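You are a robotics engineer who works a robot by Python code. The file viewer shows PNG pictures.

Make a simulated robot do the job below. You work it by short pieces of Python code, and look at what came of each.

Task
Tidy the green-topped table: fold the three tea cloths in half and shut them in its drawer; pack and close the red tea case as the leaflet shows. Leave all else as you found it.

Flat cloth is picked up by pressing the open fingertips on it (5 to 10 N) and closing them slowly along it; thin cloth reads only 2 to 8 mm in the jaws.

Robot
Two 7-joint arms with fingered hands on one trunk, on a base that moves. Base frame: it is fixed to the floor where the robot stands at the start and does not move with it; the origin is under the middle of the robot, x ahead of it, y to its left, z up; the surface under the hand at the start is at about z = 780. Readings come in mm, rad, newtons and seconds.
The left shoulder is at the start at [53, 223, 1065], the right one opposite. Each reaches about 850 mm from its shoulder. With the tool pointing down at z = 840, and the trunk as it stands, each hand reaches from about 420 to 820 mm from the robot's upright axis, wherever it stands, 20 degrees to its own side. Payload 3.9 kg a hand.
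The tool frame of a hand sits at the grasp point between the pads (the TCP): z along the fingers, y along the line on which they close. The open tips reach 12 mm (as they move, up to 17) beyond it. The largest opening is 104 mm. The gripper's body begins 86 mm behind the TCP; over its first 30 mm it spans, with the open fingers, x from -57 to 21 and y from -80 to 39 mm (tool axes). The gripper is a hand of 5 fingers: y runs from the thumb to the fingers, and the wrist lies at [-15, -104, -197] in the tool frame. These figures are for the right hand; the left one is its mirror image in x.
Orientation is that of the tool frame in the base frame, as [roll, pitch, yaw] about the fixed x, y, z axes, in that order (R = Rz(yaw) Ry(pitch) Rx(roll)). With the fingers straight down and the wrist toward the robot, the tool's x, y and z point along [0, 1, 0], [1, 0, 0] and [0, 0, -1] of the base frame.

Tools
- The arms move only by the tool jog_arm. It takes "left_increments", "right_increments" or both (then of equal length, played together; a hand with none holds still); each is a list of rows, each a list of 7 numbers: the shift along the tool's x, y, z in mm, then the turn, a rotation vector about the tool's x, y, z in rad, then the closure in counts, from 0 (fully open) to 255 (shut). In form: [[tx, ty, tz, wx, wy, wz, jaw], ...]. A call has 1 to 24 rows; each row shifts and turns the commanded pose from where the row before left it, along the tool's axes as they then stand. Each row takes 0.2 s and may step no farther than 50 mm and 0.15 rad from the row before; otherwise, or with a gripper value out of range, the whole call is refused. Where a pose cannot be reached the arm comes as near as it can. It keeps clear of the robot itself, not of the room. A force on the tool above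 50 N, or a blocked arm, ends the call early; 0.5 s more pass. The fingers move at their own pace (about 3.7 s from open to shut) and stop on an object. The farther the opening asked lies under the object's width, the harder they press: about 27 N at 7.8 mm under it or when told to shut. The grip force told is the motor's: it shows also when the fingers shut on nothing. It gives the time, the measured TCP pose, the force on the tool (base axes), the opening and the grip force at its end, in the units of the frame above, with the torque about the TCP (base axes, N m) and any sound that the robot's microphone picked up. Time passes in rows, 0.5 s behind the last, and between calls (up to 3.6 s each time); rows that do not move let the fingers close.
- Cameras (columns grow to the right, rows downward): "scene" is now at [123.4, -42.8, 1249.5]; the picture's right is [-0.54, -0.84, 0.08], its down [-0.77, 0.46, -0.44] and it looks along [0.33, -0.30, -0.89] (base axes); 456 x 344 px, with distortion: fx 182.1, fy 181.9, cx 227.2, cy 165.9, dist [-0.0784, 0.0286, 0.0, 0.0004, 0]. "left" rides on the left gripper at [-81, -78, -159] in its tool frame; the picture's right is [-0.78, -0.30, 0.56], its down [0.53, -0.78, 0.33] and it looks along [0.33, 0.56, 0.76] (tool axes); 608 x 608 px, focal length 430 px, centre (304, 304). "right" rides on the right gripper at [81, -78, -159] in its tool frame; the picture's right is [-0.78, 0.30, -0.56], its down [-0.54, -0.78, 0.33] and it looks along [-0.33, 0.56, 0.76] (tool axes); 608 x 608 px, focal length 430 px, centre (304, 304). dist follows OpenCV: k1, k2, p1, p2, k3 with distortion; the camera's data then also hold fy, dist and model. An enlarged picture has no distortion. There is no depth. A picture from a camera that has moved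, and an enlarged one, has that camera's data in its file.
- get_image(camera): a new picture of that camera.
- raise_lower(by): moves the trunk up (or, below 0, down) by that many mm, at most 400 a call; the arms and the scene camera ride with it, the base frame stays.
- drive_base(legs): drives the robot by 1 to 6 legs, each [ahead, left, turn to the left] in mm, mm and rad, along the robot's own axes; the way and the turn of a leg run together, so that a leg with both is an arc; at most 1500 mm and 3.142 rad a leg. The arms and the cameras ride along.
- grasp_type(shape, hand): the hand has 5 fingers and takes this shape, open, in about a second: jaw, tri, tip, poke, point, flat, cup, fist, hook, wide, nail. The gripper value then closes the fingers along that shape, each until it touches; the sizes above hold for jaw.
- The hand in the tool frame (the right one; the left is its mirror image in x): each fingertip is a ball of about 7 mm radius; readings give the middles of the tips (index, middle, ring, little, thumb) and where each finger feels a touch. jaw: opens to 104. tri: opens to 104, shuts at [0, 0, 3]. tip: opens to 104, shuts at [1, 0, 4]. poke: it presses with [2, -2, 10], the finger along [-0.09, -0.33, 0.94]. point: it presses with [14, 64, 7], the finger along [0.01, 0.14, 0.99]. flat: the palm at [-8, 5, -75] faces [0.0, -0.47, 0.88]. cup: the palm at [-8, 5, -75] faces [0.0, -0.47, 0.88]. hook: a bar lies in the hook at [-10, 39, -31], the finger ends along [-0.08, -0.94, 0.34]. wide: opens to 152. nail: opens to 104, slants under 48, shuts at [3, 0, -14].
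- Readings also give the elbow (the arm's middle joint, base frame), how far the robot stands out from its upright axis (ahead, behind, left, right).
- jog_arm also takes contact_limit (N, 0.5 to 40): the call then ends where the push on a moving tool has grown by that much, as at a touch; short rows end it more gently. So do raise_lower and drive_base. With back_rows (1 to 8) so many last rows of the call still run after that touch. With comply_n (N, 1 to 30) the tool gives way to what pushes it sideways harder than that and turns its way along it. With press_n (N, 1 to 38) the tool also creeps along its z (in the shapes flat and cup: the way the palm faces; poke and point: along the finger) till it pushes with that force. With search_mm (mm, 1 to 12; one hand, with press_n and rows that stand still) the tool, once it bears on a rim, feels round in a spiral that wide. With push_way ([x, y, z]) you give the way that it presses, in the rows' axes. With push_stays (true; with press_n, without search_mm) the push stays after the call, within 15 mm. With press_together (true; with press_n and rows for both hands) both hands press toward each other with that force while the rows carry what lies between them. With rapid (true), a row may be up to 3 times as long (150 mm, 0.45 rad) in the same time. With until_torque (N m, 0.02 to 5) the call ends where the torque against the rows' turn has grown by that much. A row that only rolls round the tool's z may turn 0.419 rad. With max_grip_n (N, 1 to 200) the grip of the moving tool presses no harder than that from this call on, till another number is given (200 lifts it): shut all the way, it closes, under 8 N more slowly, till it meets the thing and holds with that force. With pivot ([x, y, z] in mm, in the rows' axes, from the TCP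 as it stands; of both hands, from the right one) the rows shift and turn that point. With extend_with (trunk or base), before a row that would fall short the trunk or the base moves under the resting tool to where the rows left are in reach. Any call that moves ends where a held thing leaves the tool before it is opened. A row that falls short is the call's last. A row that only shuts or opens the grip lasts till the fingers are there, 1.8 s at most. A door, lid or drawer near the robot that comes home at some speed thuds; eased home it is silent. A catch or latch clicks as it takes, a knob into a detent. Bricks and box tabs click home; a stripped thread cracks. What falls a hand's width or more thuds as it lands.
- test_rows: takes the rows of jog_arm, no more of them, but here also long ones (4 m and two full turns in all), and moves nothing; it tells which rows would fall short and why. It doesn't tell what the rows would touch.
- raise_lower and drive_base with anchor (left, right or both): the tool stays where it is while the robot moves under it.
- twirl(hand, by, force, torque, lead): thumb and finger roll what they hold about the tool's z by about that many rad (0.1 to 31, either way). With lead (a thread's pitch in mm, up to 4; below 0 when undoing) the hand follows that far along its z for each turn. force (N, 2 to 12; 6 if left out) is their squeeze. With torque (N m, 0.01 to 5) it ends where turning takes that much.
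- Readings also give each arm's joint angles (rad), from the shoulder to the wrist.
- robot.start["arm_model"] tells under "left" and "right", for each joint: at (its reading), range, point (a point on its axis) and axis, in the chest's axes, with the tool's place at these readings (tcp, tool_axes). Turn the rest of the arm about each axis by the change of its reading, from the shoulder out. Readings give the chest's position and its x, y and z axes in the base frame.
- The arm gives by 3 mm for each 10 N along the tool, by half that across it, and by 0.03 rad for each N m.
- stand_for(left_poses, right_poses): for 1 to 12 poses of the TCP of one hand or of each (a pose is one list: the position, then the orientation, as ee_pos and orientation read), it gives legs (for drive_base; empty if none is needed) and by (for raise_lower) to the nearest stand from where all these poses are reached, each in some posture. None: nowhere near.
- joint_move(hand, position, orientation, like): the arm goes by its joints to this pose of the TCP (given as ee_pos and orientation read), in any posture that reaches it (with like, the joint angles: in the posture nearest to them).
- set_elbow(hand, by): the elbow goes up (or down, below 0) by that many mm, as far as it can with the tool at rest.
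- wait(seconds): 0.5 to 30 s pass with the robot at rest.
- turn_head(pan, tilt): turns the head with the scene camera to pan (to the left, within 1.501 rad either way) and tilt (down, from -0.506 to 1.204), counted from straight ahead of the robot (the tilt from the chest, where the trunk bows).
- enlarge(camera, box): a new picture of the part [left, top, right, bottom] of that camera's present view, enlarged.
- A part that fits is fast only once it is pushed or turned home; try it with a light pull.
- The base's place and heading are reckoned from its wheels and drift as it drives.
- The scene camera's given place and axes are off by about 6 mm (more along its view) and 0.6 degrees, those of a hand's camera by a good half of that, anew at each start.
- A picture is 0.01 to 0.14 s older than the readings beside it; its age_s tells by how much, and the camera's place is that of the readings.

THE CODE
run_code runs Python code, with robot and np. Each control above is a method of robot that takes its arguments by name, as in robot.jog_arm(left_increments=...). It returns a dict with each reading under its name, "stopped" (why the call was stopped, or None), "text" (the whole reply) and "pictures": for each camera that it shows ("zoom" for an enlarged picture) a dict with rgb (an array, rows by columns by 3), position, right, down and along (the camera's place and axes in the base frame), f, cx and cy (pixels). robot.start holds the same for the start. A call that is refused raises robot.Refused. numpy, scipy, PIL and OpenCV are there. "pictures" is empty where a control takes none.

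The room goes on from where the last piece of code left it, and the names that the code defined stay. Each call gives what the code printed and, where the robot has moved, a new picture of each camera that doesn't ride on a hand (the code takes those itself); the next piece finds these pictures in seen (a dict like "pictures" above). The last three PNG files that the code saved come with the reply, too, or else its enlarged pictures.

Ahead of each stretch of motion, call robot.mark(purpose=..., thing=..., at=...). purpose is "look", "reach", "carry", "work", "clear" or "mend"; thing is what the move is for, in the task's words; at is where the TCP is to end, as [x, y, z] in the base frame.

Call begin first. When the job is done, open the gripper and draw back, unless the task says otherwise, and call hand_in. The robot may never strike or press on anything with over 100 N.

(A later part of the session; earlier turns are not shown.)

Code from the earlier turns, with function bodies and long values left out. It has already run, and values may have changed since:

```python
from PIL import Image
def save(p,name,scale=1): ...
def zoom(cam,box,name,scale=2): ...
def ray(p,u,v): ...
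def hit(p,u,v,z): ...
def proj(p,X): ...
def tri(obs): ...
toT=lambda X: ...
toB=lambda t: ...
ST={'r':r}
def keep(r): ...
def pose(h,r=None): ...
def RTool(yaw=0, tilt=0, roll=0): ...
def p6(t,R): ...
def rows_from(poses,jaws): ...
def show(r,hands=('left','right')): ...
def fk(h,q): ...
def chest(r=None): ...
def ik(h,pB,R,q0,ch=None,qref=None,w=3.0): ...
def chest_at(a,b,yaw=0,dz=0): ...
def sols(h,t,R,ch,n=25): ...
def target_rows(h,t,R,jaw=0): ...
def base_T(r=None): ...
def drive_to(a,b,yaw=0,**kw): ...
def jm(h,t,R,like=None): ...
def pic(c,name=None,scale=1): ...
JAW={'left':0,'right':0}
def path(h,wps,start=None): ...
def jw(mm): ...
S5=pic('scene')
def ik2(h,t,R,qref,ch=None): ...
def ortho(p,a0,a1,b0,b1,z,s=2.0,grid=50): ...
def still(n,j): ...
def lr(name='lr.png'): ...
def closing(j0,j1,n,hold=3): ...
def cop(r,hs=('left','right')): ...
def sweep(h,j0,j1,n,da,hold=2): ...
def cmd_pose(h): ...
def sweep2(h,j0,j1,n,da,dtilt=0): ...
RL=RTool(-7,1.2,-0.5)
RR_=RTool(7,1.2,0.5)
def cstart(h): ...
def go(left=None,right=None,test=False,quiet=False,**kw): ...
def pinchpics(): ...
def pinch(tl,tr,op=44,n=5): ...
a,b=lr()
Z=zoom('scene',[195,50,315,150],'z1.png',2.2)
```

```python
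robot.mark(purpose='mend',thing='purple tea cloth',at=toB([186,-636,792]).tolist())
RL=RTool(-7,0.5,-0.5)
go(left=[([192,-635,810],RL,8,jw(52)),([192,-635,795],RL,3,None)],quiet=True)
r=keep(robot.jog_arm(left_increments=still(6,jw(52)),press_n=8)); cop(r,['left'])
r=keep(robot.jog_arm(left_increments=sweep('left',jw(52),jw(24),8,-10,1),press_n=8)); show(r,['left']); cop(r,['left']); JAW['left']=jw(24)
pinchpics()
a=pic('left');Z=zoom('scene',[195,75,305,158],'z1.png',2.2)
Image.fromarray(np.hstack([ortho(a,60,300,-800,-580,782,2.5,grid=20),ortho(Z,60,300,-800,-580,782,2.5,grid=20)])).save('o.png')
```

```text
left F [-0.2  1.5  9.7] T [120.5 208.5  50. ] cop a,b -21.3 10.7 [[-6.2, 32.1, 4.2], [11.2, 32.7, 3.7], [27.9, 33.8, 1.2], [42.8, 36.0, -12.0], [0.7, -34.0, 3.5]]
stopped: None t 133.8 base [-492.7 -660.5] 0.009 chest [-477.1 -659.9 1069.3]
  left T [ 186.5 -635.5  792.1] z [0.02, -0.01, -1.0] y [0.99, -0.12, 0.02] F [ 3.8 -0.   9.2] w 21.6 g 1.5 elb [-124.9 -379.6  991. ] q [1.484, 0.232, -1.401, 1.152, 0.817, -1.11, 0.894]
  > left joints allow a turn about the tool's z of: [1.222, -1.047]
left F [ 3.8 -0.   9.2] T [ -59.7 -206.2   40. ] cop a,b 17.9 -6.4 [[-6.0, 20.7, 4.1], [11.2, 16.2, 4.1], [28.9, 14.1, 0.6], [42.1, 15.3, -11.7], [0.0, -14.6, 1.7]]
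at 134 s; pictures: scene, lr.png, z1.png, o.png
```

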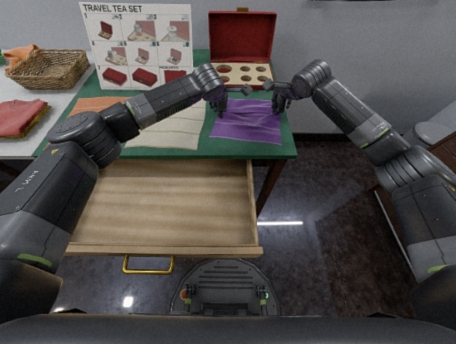

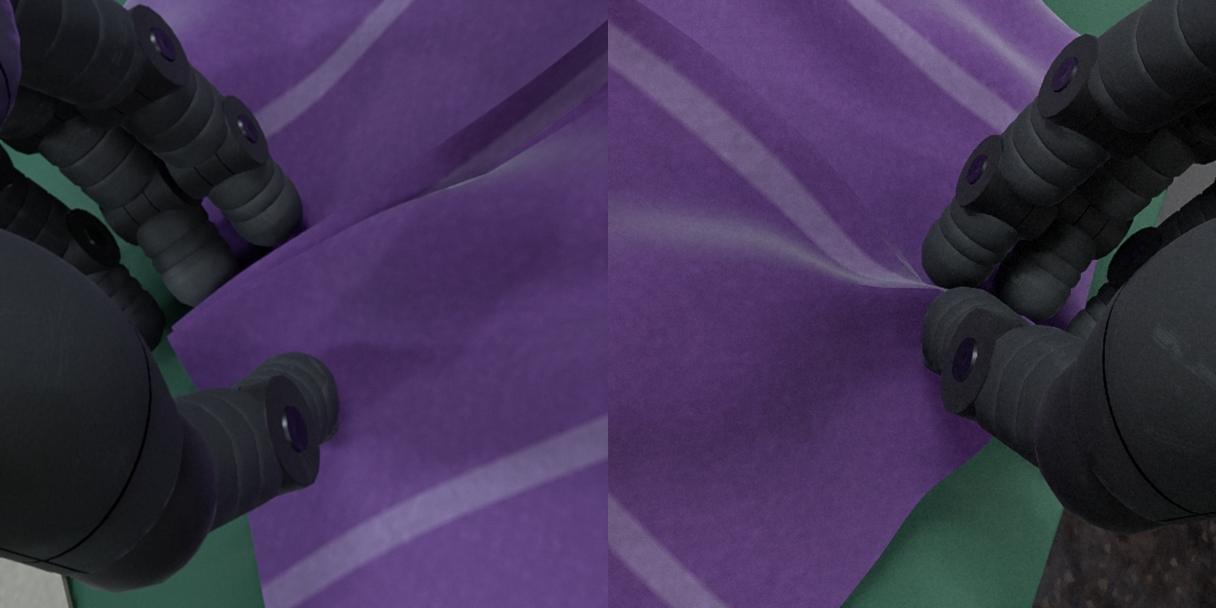

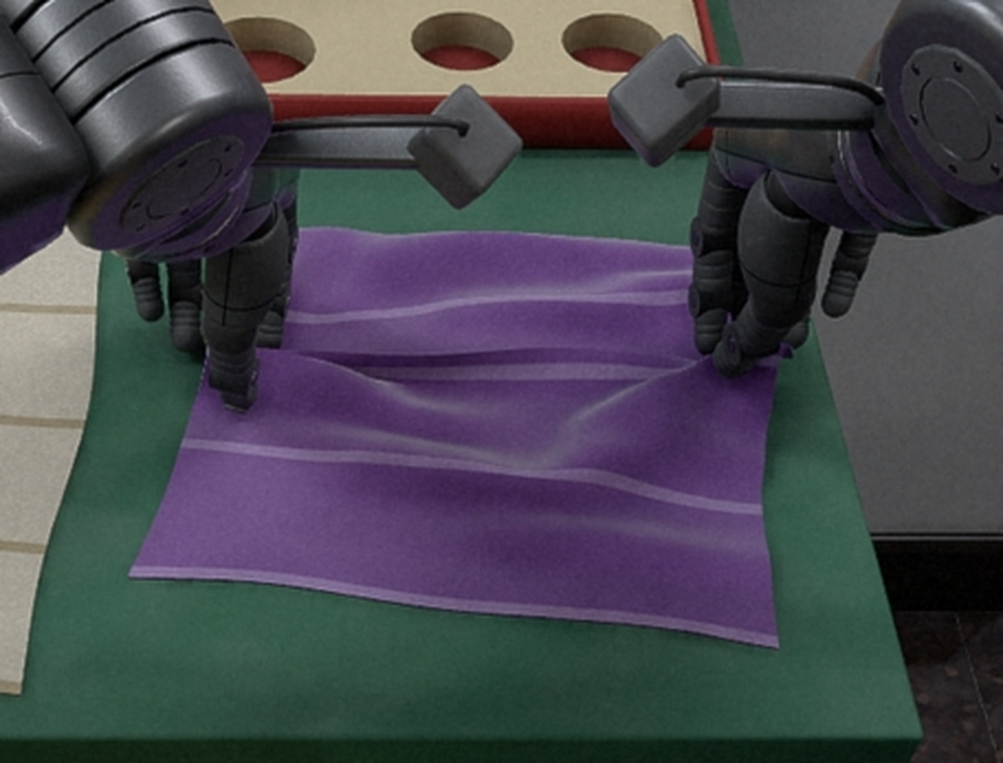

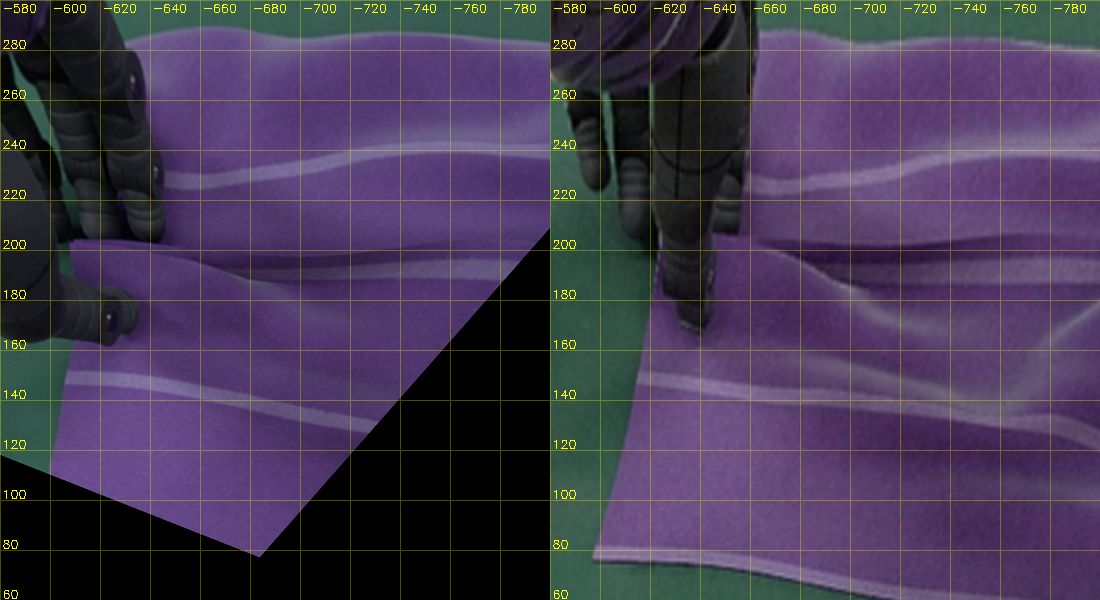

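```python
r=keep(robot.jog_arm(left_increments=closing(jw(24),jw(10),4,0)+still(2,255),press_n=4)); show(r,['left']); cop(r,['left']); JAW['left']=255
a0=robot.enlarge(camera='left',box=[200,260,440,500])['pictures']['zoom'];save(a0,'z0.png')
RL=RTool(-7,1.2,-0.5)
robot.mark(purpose='work',thing='purple tea cloth',at=toB([150,-836,955]).tolist())
r=go(left=[([184,-636,815],RL,6,None),([175,-635,900],RL,8,None),([150,-635,955],RL,6,None)],right=[([178,-836,817],RR_,6,None),([172,-837,900],RR_,8,None),([150,-837,955],RR_,6,None)]);
a,b=lr()
Z=zoom('scene',[195,50,315,150],'z1.png',2.2)
```

```text
stopped: None t 135.8 base [-492.7 -660.5] 0.009 chest [-476.6 -660.1 1069.3]
  left T [ 184.7 -635.7  791.5] z [0.01, -0.01, -1.0] y [0.99, -0.12, 0.01] F [1.4 0.4 5. ] w 10.7 g 9.7 elb [-124.7 -380.6  992. ] q [1.485, 0.23, -1.4, 1.152, 0.826, -1.119, 0.89]
  > left_mean force: [2.15, -0.49, 4.7]
  > right_mean force: [-0.13, -0.38, -0.03]
  > left joints allow a turn about the tool's z of: [1.222, -1.047]
left F [1.4 0.4 5. ] T [-27.1 -66.8  10. ] cop a,b 10.4 -6.3 [[-6.0, 12.3, 2.6], [10.8, 8.9, 3.2], [28.9, 8.8, 1.2], [42.1, 11.0, -11.9], [0.5, -4.1, 0.1]]
stopped: None t 140.3 base [-492.7 -660.5] 0.009 chest [-476.1 -660.1 1068.9]
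  left T [ 150.8 -635.1  955.5] z [0.02, -0.01, -1.0] y [0.99, -0.12, 0.02] F [ 0.1 -0.4  0. ] w 3.1 g 10.2 elb [-120.1 -363.3 1067. ] q [1.714, 0.281, -1.267, 1.344, 0.972, -1.436, 0.894]
  right T [ 149.8 -837.5  954.5] z [0.02, 0.01, -1.0] y [0.99, 0.12, 0.02] F [ 0.1 -0.1 -0.1] w 9.9 g 10.2 elb [ -160.  -1048.3  1016. ] q [1.513, 0.581, -0.953, 1.503, 0.93, -1.506, 0.609]
  > left joints allow a turn about the tool's z of: [1.571, -1.396]
  > right joints allow a turn about the tool's z of: [1.92, -1.571]
at 142 s; pictures: scene, z0.png, lr.png, z1.png
```

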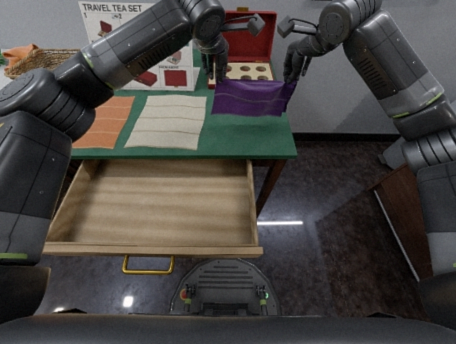

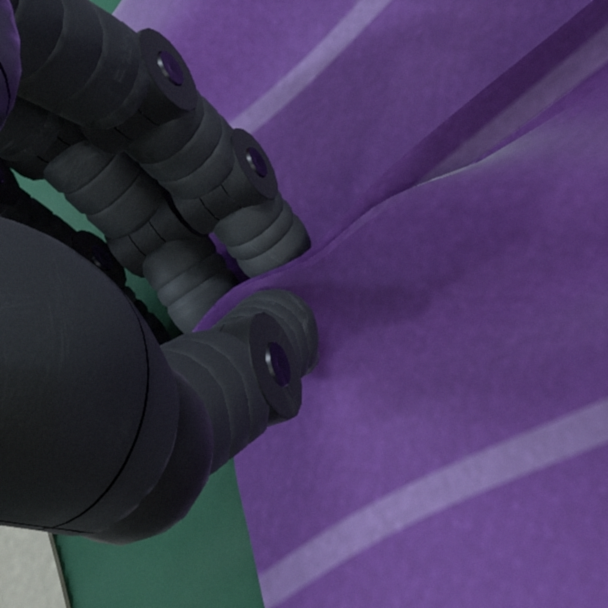

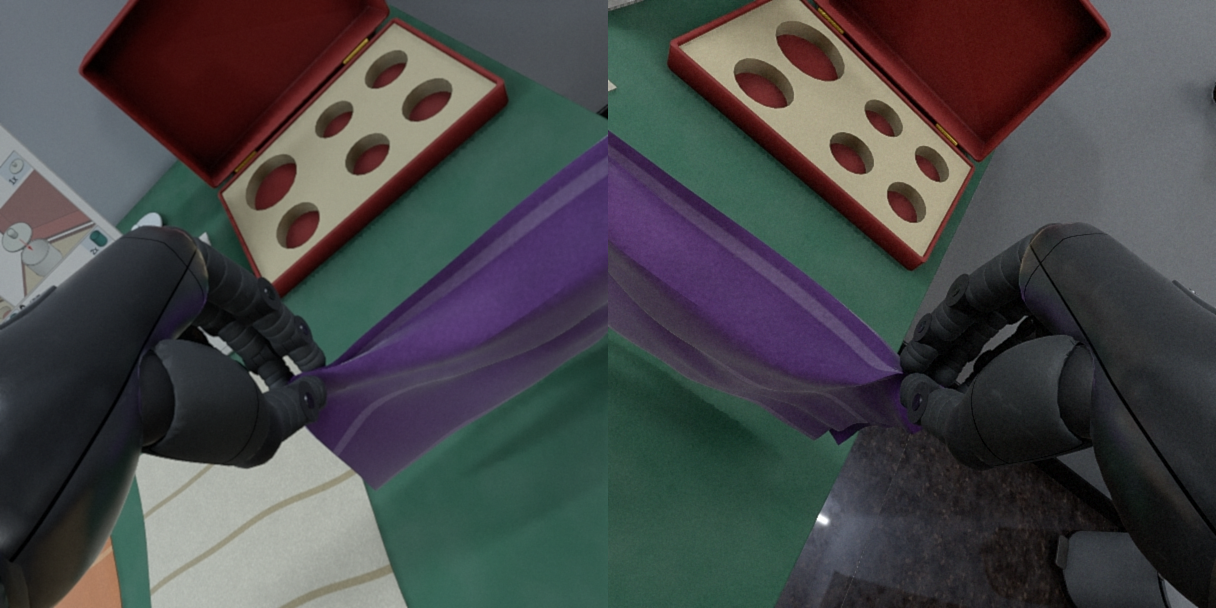

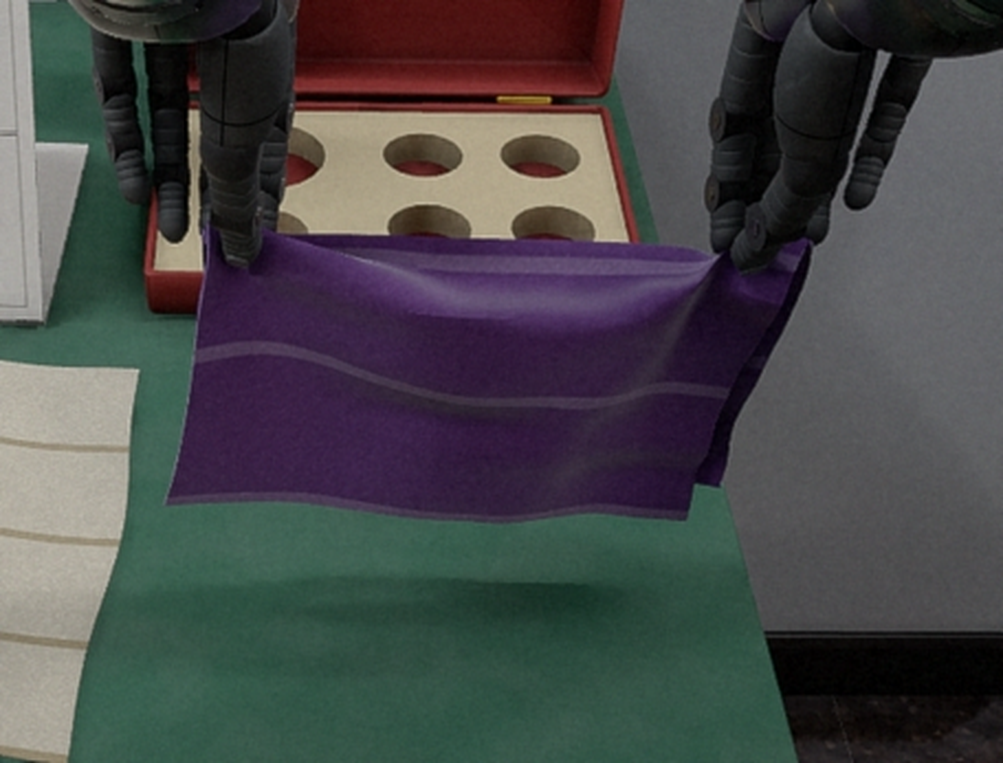

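```python
Zr=zoom('right',[140,340,320,520],'z0.png',1.5)
Zl=zoom('left',[270,340,450,520],'z2.png',1.5)
for (u,v),(p,u2,v2) in [((167,503),(a,375,489)),((688,520),(b,815-608,438)),((720,486),(b,837-608,443))]:
    X,e=tri([(Z,u/2.2,v/2.2),(p,u2,v2)]);print(toT(X),e)
```

```text
[ 124.  -600.6  843.1] [4.6, 4.6]
[ 153.2 -856.   803.3] [0.7, 0.7]
[ 151.7 -865.2  825.8] [0.5, 0.5]
at 143 s; pictures: z0.png, z2.png
```

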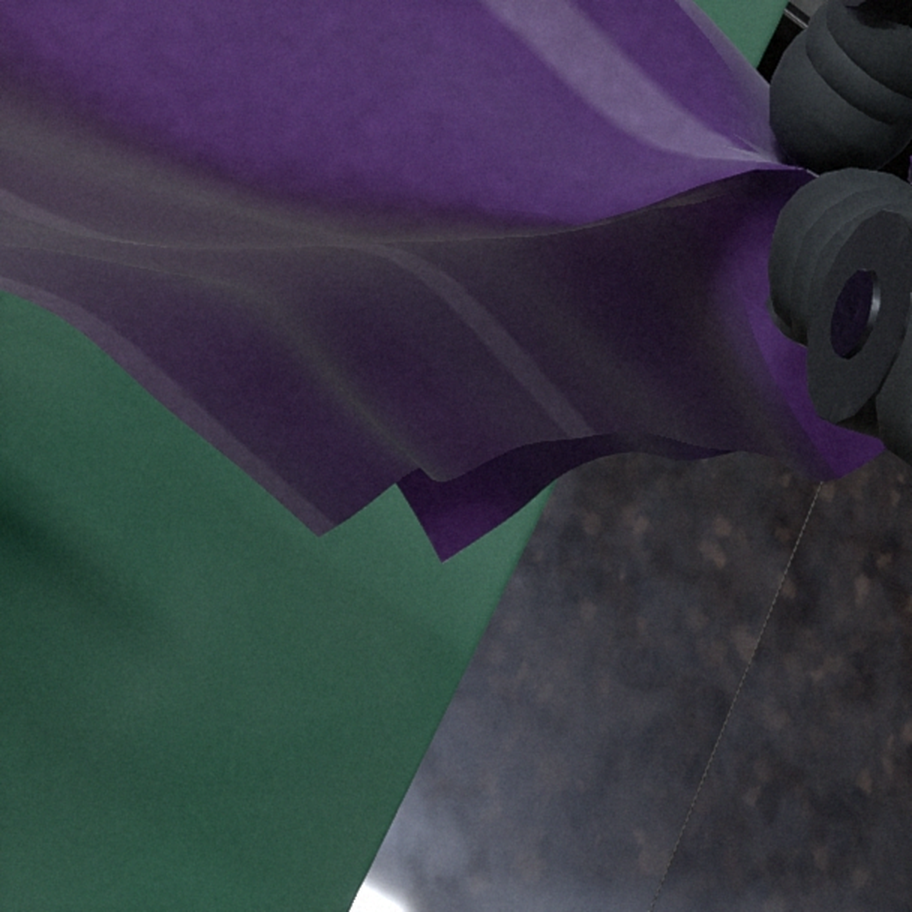

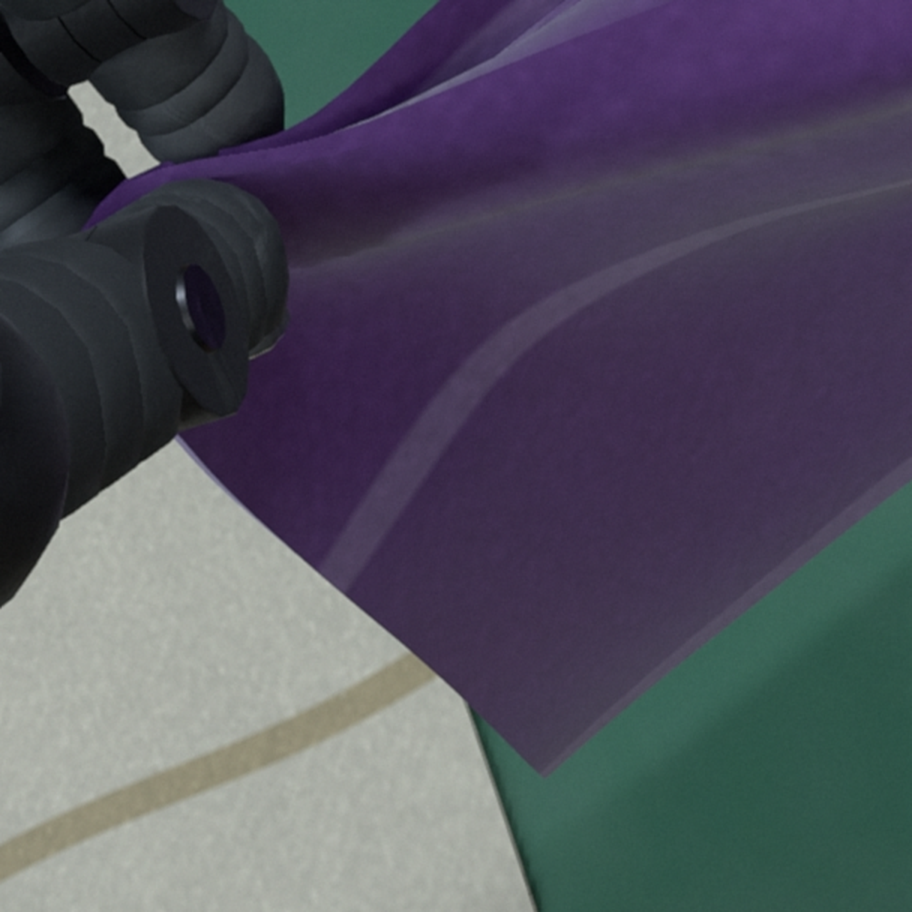

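```python
Zd=zoom('scene',[140,145,290,270],'z1.png',2.4)
save(S5,'s1.png',1)
im=Image.fromarray(S5['rgb']).crop((70,140,300,250)).resize((1380,660),Image.LANCZOS);im.save('s1.png')
```

```text
at 143 s; pictures: z1.png, s1.png
```

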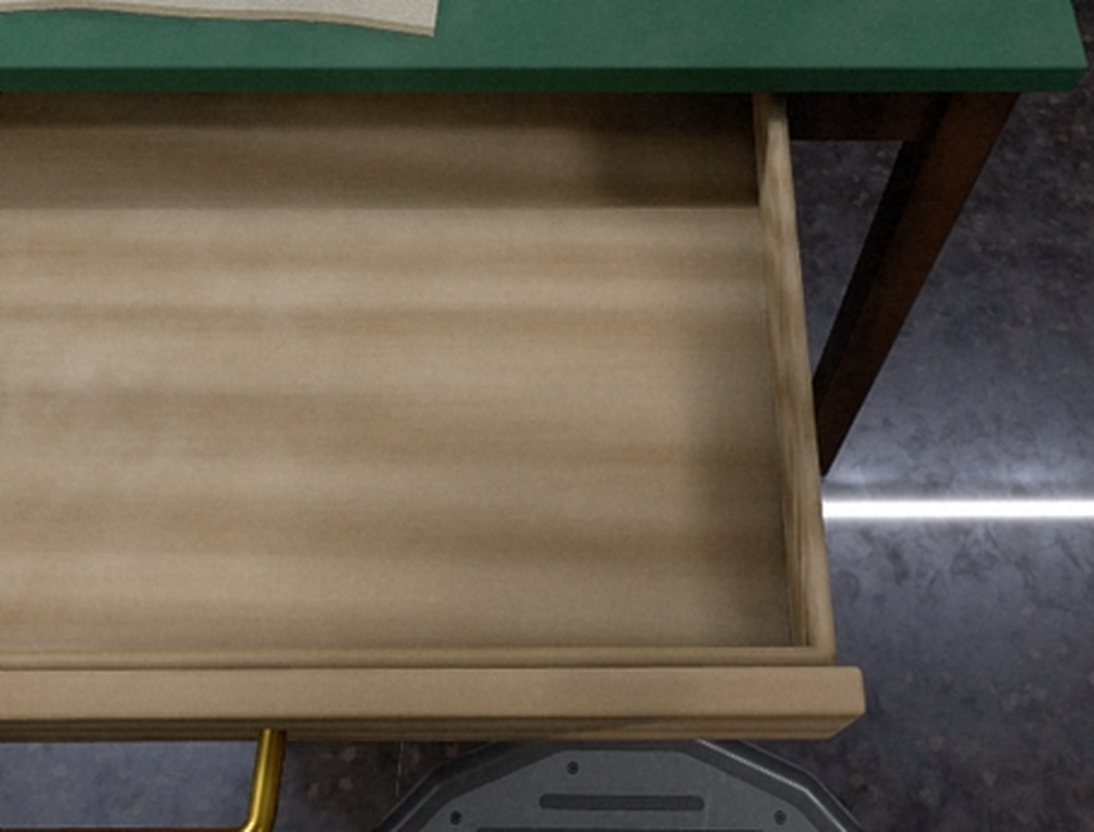

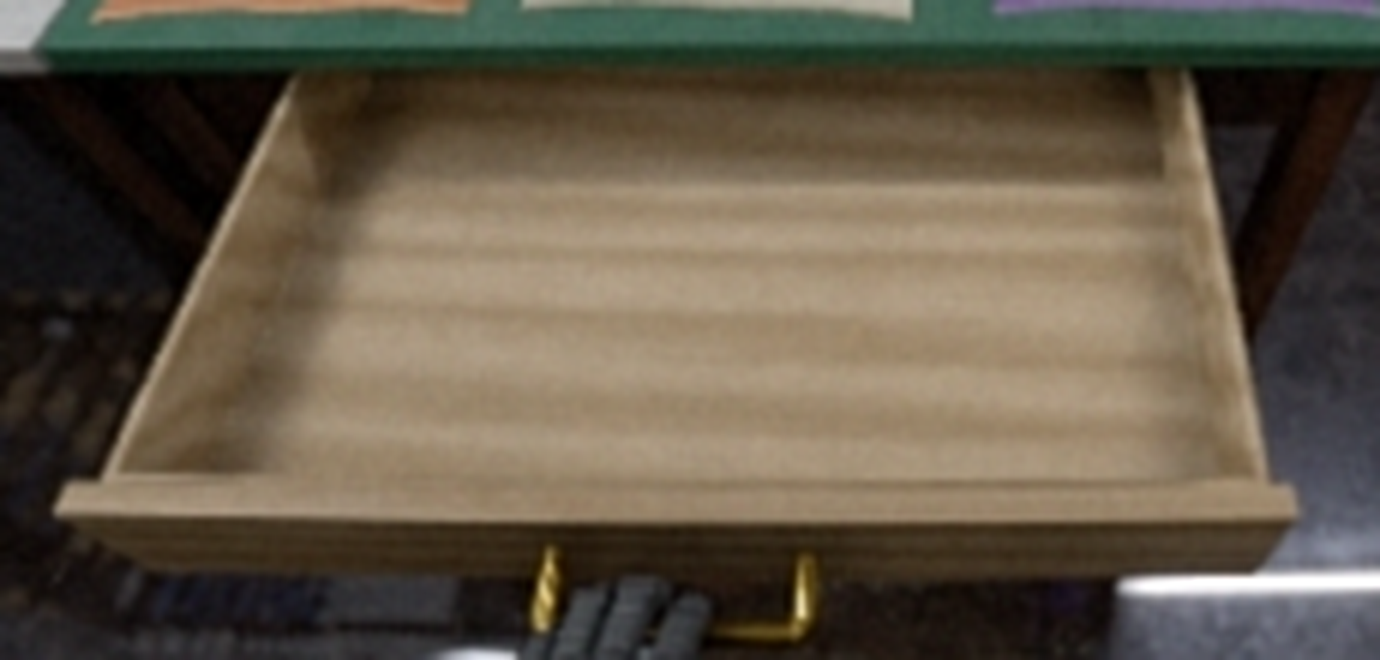

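```python
f5=lambda u,v:(S5,70+u/6,140+v/6)
for n,(u,v),q in [('front outer top R',(865,714),(1298,521)),('front inner top R',(860,667),(1288,486))]:
    X,e=tri([(Zd,u/2.4,v/2.4),f5(*q)]);print(n,toT(X),e)
for z in (740,745,750):
    print(z,'wall inner R',toT(hit(Zd,808/2.4,645/2.4,z)),toT(hit(Zd,769/2.4,100/2.4,z)),'L',toT(hit(*f5(120,472),z)),toT(hit(*f5(305,80),z)))
for z in (660,670,680):
    print(z,'floor R',toT(hit(Zd,791/2.4,645/2.4,z)),toT(hit(Zd,757/2.4,207/2.4,z)),'L',toT(hit(*f5(205,470),z)),toT(hit(*f5(322,185),z)))
print('table edge',toT(hit(Zd,600/2.4,68/2.4,780)),[toT(hit(Zd,600/2.4,92/2.4,z)) for z in (755,760)])
print('front bottom',[toT(hit(Zd,828/2.4,738/2.4,z)) for z in (650,660,670)])
```

```text
front outer top R [-287.4 -752.9  742.7] [0.2, 0.2]
front inner top R [-269.9 -752.1  742.6] [0.6, 0.6]
740 wall inner R [-261.5 -732.7  740. ] [   8.4 -734.   740. ] L [-263.6 -155.   740. ] [   9.8 -155.2  740. ]
745 wall inner R [-262.3 -732.   745. ] [   5.  -733.3  745. ] L [-265.6 -159.   745. ] [   5.2 -159.3  745. ]
750 wall inner R [-263.1 -731.3  750. ] [   1.6 -732.6  750. ] L [-267.6 -163.1  750. ] [   0.6 -163.4  750. ]
660 floor R [-248.7 -735.9  660. ] [ -12.2 -733.7  660. ] L [-229.6 -142.2  660. ] [ -17.8 -140.5  660. ]
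670 floor R [-250.3 -734.6  670. ] [ -17.7 -732.4  670. ] L [-233.6 -149.5  670. ] [ -25.3 -147.7  670. ]
680 floor R [-251.9 -733.3  680. ] [ -23.3 -731.2  680. ] L [-237.6 -156.7  680. ] [ -32.8 -155.   680. ]
table edge [   0.6 -644.9  780. ] [array([   3.3, -644.3,  755. ]), array([  -0.2, -644.5,  760. ])]
front bottom [array([-287. , -751.3,  650. ]), array([-288. , -749.8,  660. ]), array([-288.9, -748.3,  670. ])]
at 143 s; pictures: none, as the robot has not moved
```

```python
bl,br=-457,-659
w1l=[([90,-590,958],RL,5,None),([0,-480,950],RL,8,None),([-12,bl,880],RL,5,None),([-14,bl,830],RL,4,None)]
w1r=[([90,-792,958],RR_,5,None),([0,-682,950],RR_,8,None),([-12,br,880],RR_,5,None),([-14,br,830],RR_,4,None)]
go(left=w1l,right=w1r,test=True)
go(left=[w1l[1][:2]+(5,None),w1l[3],([-100,bl,765],RL,5,None),([-168,bl,694],RL,5,None)],right=[w1r[1][:2]+(5,None),w1r[3],([-100,br,765],RR_,5,None),([-168,br,694],RR_,5,None)],test=True)
```

```text
every row is in reach
left_increments 22 21.2 0.001
right_increments 22 21.2 0.001
every row is in reach
left_increments 19 61.4 0.001
right_increments 19 61.3 0.001
at 143 s; pictures: scene
```

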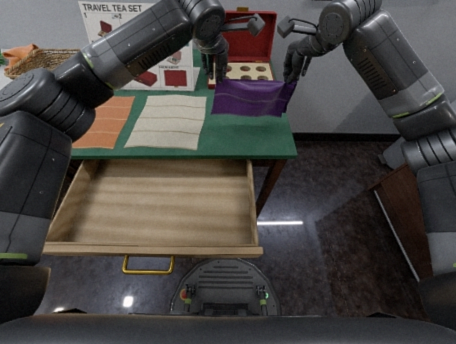

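```python
robot.mark(purpose='carry',thing='purple tea cloth',at=toB([-168,br,694]).tolist())
r=go(left=w1l,right=w1r)
a,b=lr()
Z=zoom('scene',[140,95,290,220],'z1.png',2.2)
```

```text
stopped: None t 148.2 base [-492.7 -660.5] 0.009 chest [-477.4 -658.2 1068.9]
  left T [ -14.  -456.3  830.4] z [0.02, -0.01, -1.0] y [0.99, -0.13, 0.02] F [-0.1 -0.5  0.1] w 3.1 g 10.0 elb [-267.4 -162.8 1007. ] q [1.377, 1.044, -1.302, 2.203, 0.846, -1.29, 1.068]
  right T [ -14.6 -659.4  830.4] z [0.02, 0.01, -1.0] y [0.99, 0.13, 0.02] F [ 0.2 -0.2  0.3] w 9.9 g 10.6 elb [-144.3 -985.9  966. ] q [1.388, 0.382, -1.34, 2.007, 0.665, -1.655, 1.335]
  > left joints allow a turn about the tool's z of: [3.84, -1.92]
  > right joints allow a turn about the tool's z of: [1.745, -4.014]
at 149 s; pictures: scene, lr.png, z1.png
```

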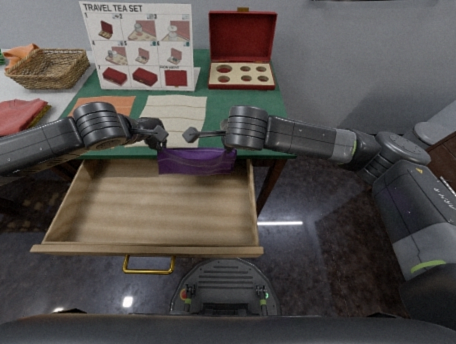

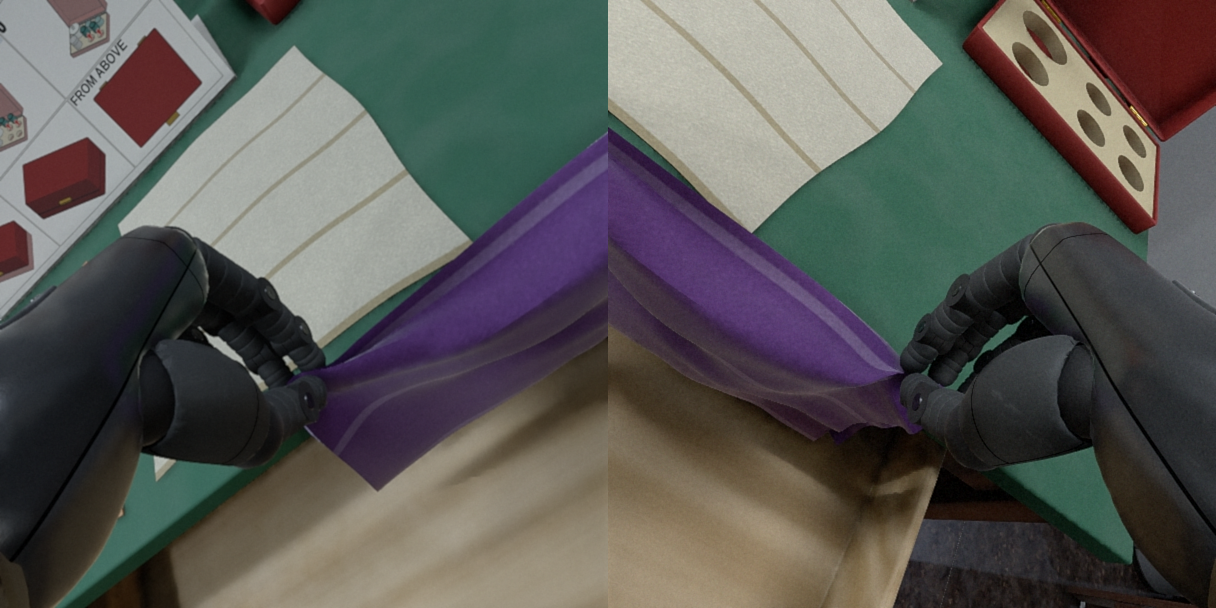

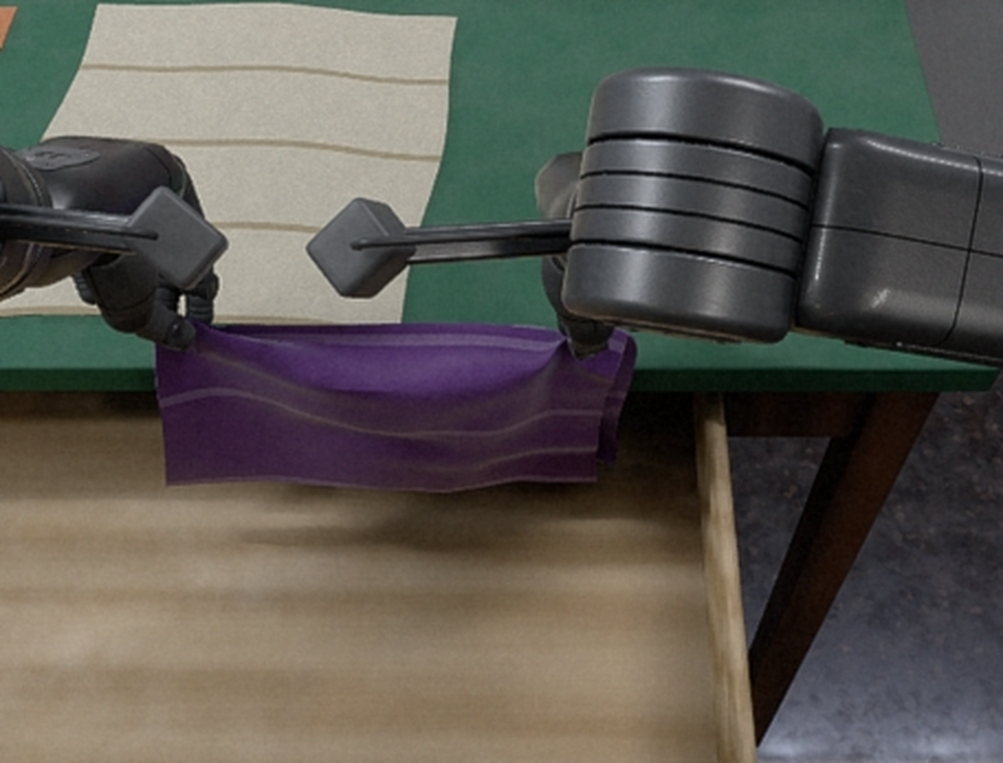

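```python
r=go(left=[([-28,bl,800],RL,4,None),([-70,bl,778],RL,4,None),([-115,bl,748],RL,4,None)],right=[([-28,br,813],RR_,4,None),([-70,br,788],RR_,4,None),([-115,br,753],RR_,4,None)])
a,b=lr()
Z=zoom('scene',[140,125,290,250],'z1.png',2.2)
```

```text
stopped: None t 151.6 base [-492.7 -660.5] 0.009 chest [-478.6 -658.2 1069.2]
  left T [-114.8 -456.8  748.3] z [0.02, -0.01, -1.0] y [0.99, -0.12, 0.02] F [-0.1 -0.3 -0.1] w 3.1 g 10.3 elb [-318.1 -144.7  977. ] q [1.086, 1.155, -1.419, 2.459, 0.436, -1.274, 1.309]
  right T [-115.3 -658.8  752.9] z [0.02, 0.01, -1.0] y [0.99, 0.12, 0.02] F [ 0.  -0.2 -0.1] w 9.9 g 9.8 elb [-167.8 -985.6  912. ] q [1.21, 0.38, -1.548, 2.234, 0.41, -1.756, 1.571]
  > left joints allow a turn about the tool's z of: [4.363, -1.571]
  > right joints allow a turn about the tool's z of: [1.222, -4.538]
at 152 s; pictures: scene, lr.png, z1.png
```

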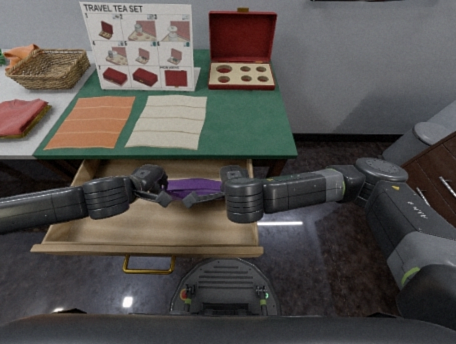

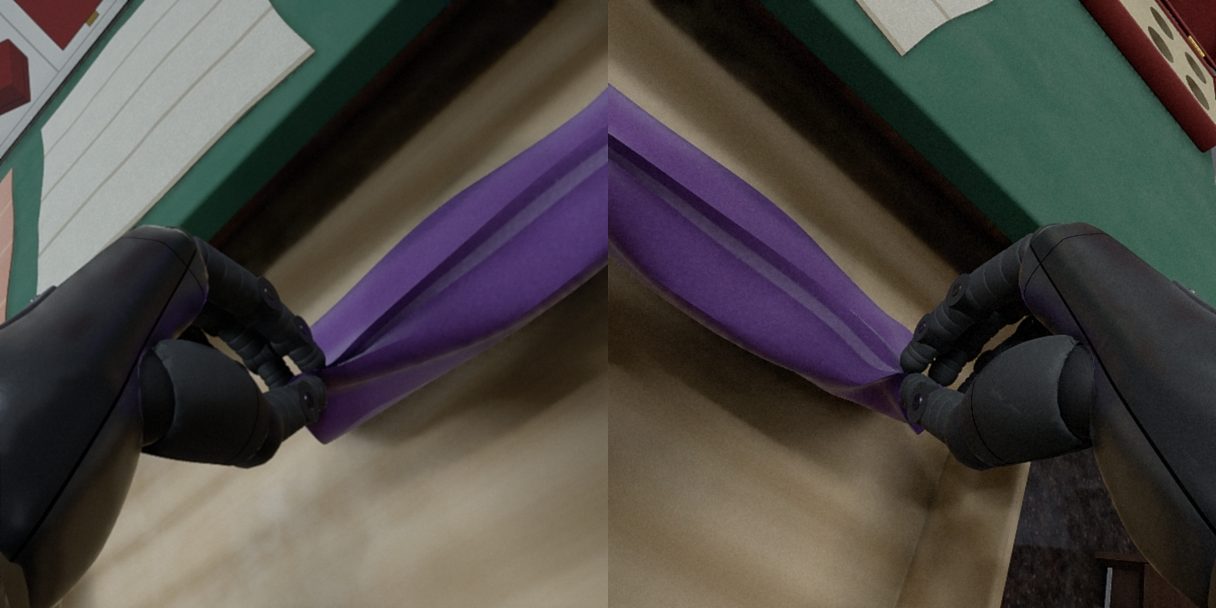

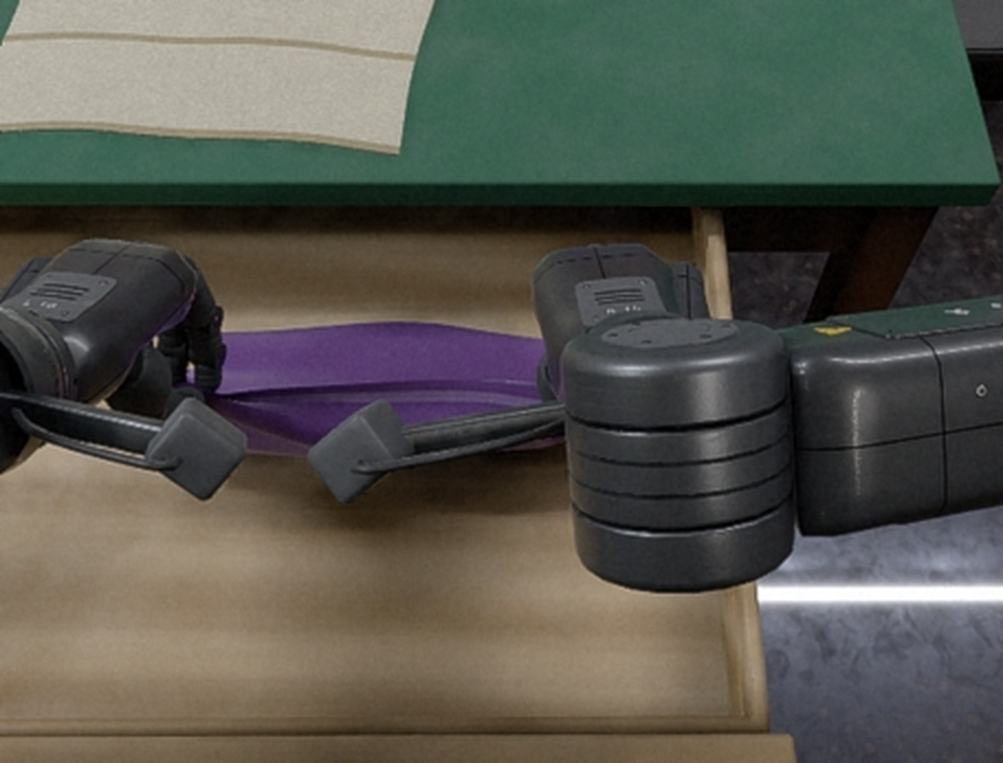

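```python
ims=[ortho(p,-260,20,-740,-400,z,1.5,grid=50) for z in (680,720) for p in (a,b,Z)]
Image.fromarray(np.vstack([np.hstack(ims[:3]),np.hstack(ims[3:])])).save('o.png')
a1=robot.enlarge(camera='left',box=[270,130,608,468])['pictures']['zoom'];b1=robot.enlarge(camera='right',box=[0,130,338,468])['pictures']['zoom']
im=np.hstack([a1['rgb'],b1['rgb']]).astype(float);Image.fromarray((255*(im/255)**0.7).astype('u1')).save('lr.png')
```

```text
at 152 s; pictures: o.png, lr.png
```

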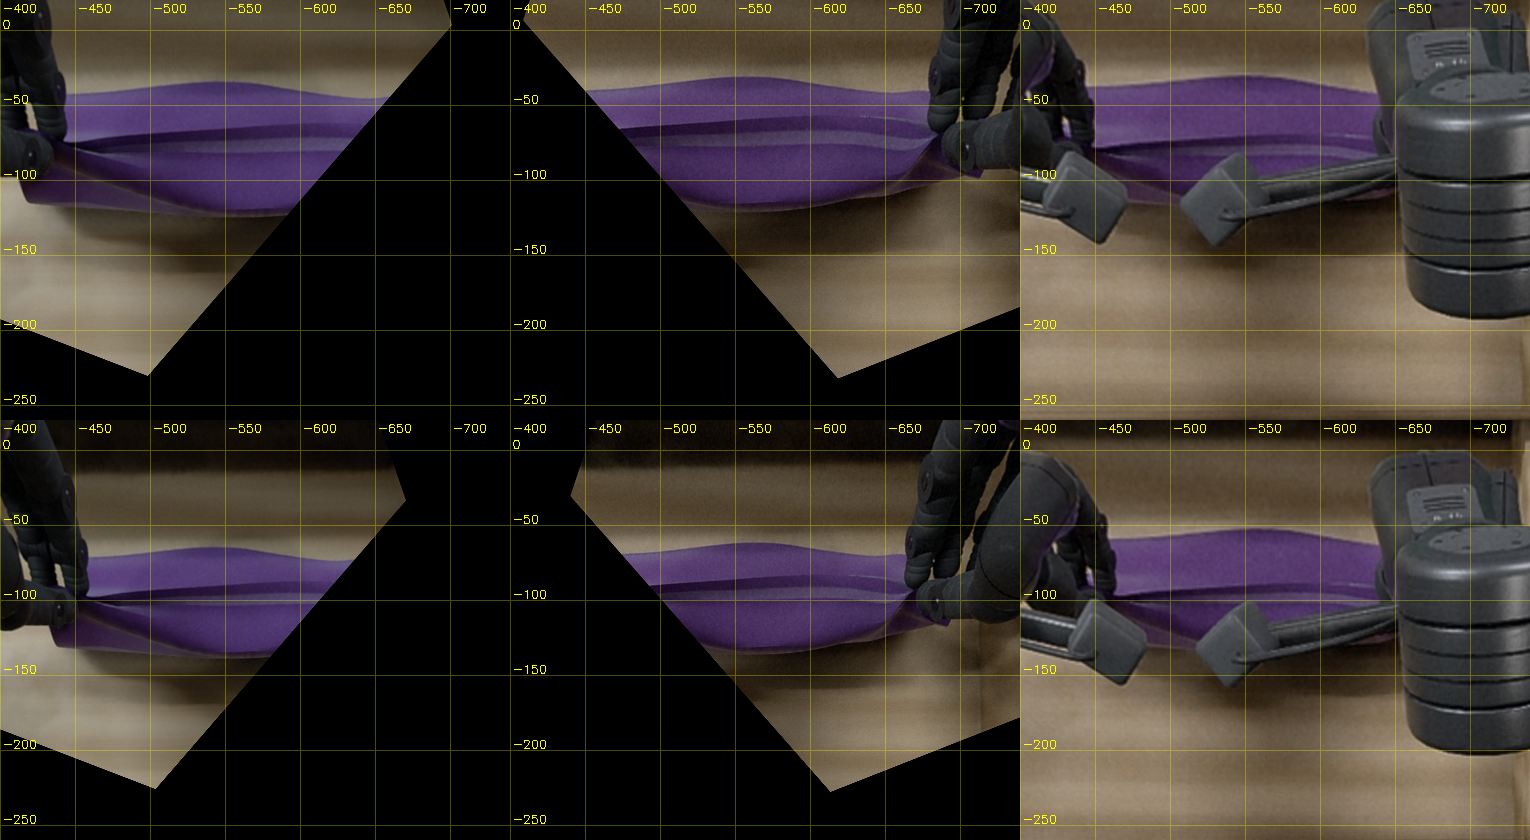

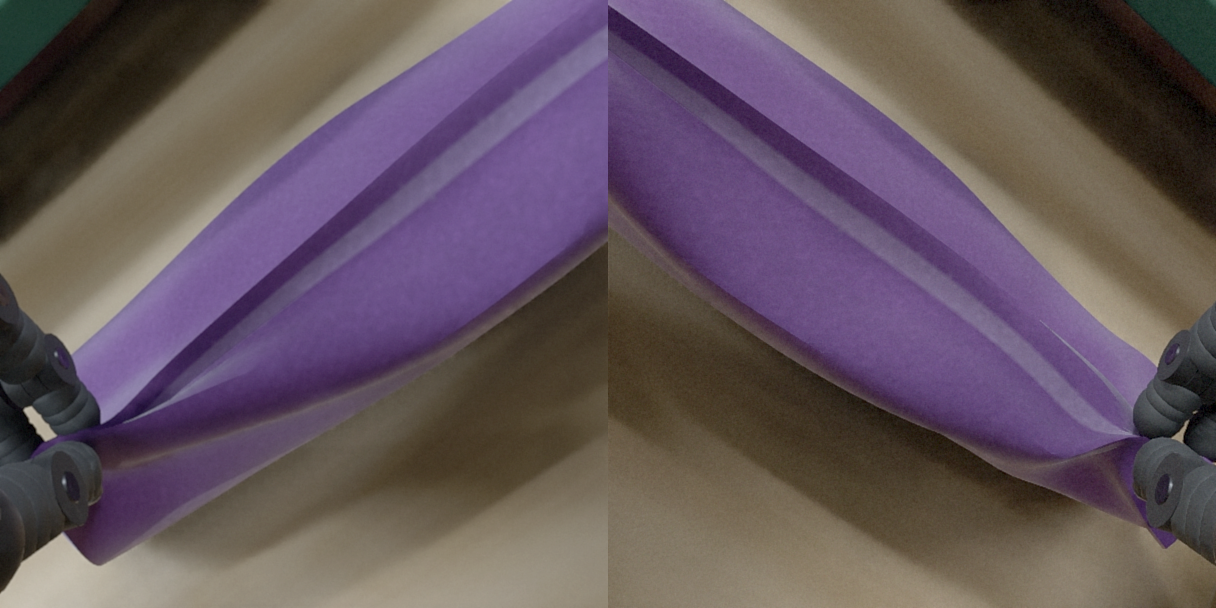

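```python
r=go(left=[([-150,bl,720],RL,4,None),([-174,bl,696],RL,5,None)],right=[([-150,br,724],RR_,4,None),([-176,br,696],RR_,5,None)])
a,b=lr()
Z=zoom('scene',[140,135,290,260],'z1.png',2.2)
Image.fromarray(np.hstack([ortho(p,-260,20,-740,-400,682,1.5,grid=50) for p in (a,b,Z)])).save('o.png')
```

```text
stopped: None t 153.9 base [-492.7 -660.5] 0.009 chest [-478.9 -658.  1069. ]
  left T [-173.9 -457.6  696.2] z [0.02, -0.02, -1.0] y [0.99, -0.12, 0.03] F [ 0.  -0.2  0.3] w 3.1 g 9.8 elb [-345.8 -139.1  960. ] q [0.888, 1.189, -1.562, 2.51, 0.084, -1.236, 1.456]
  right T [-176.4 -658.2  696.7] z [0.02, 0.02, -1.0] y [0.99, 0.13, 0.02] F [ 0.  -0.2  0.1] w 9.9 g 9.6 elb [-192.6 -979.5  871. ] q [1.068, 0.36, -1.726, 2.276, 0.187, -1.789, 1.688]
  > left joints allow a turn about the tool's z of: [0.873, 0.0]
  > right joints allow a turn about the tool's z of: [1.047, -1.571]
at 154 s; pictures: scene, lr.png, z1.png, o.png
```

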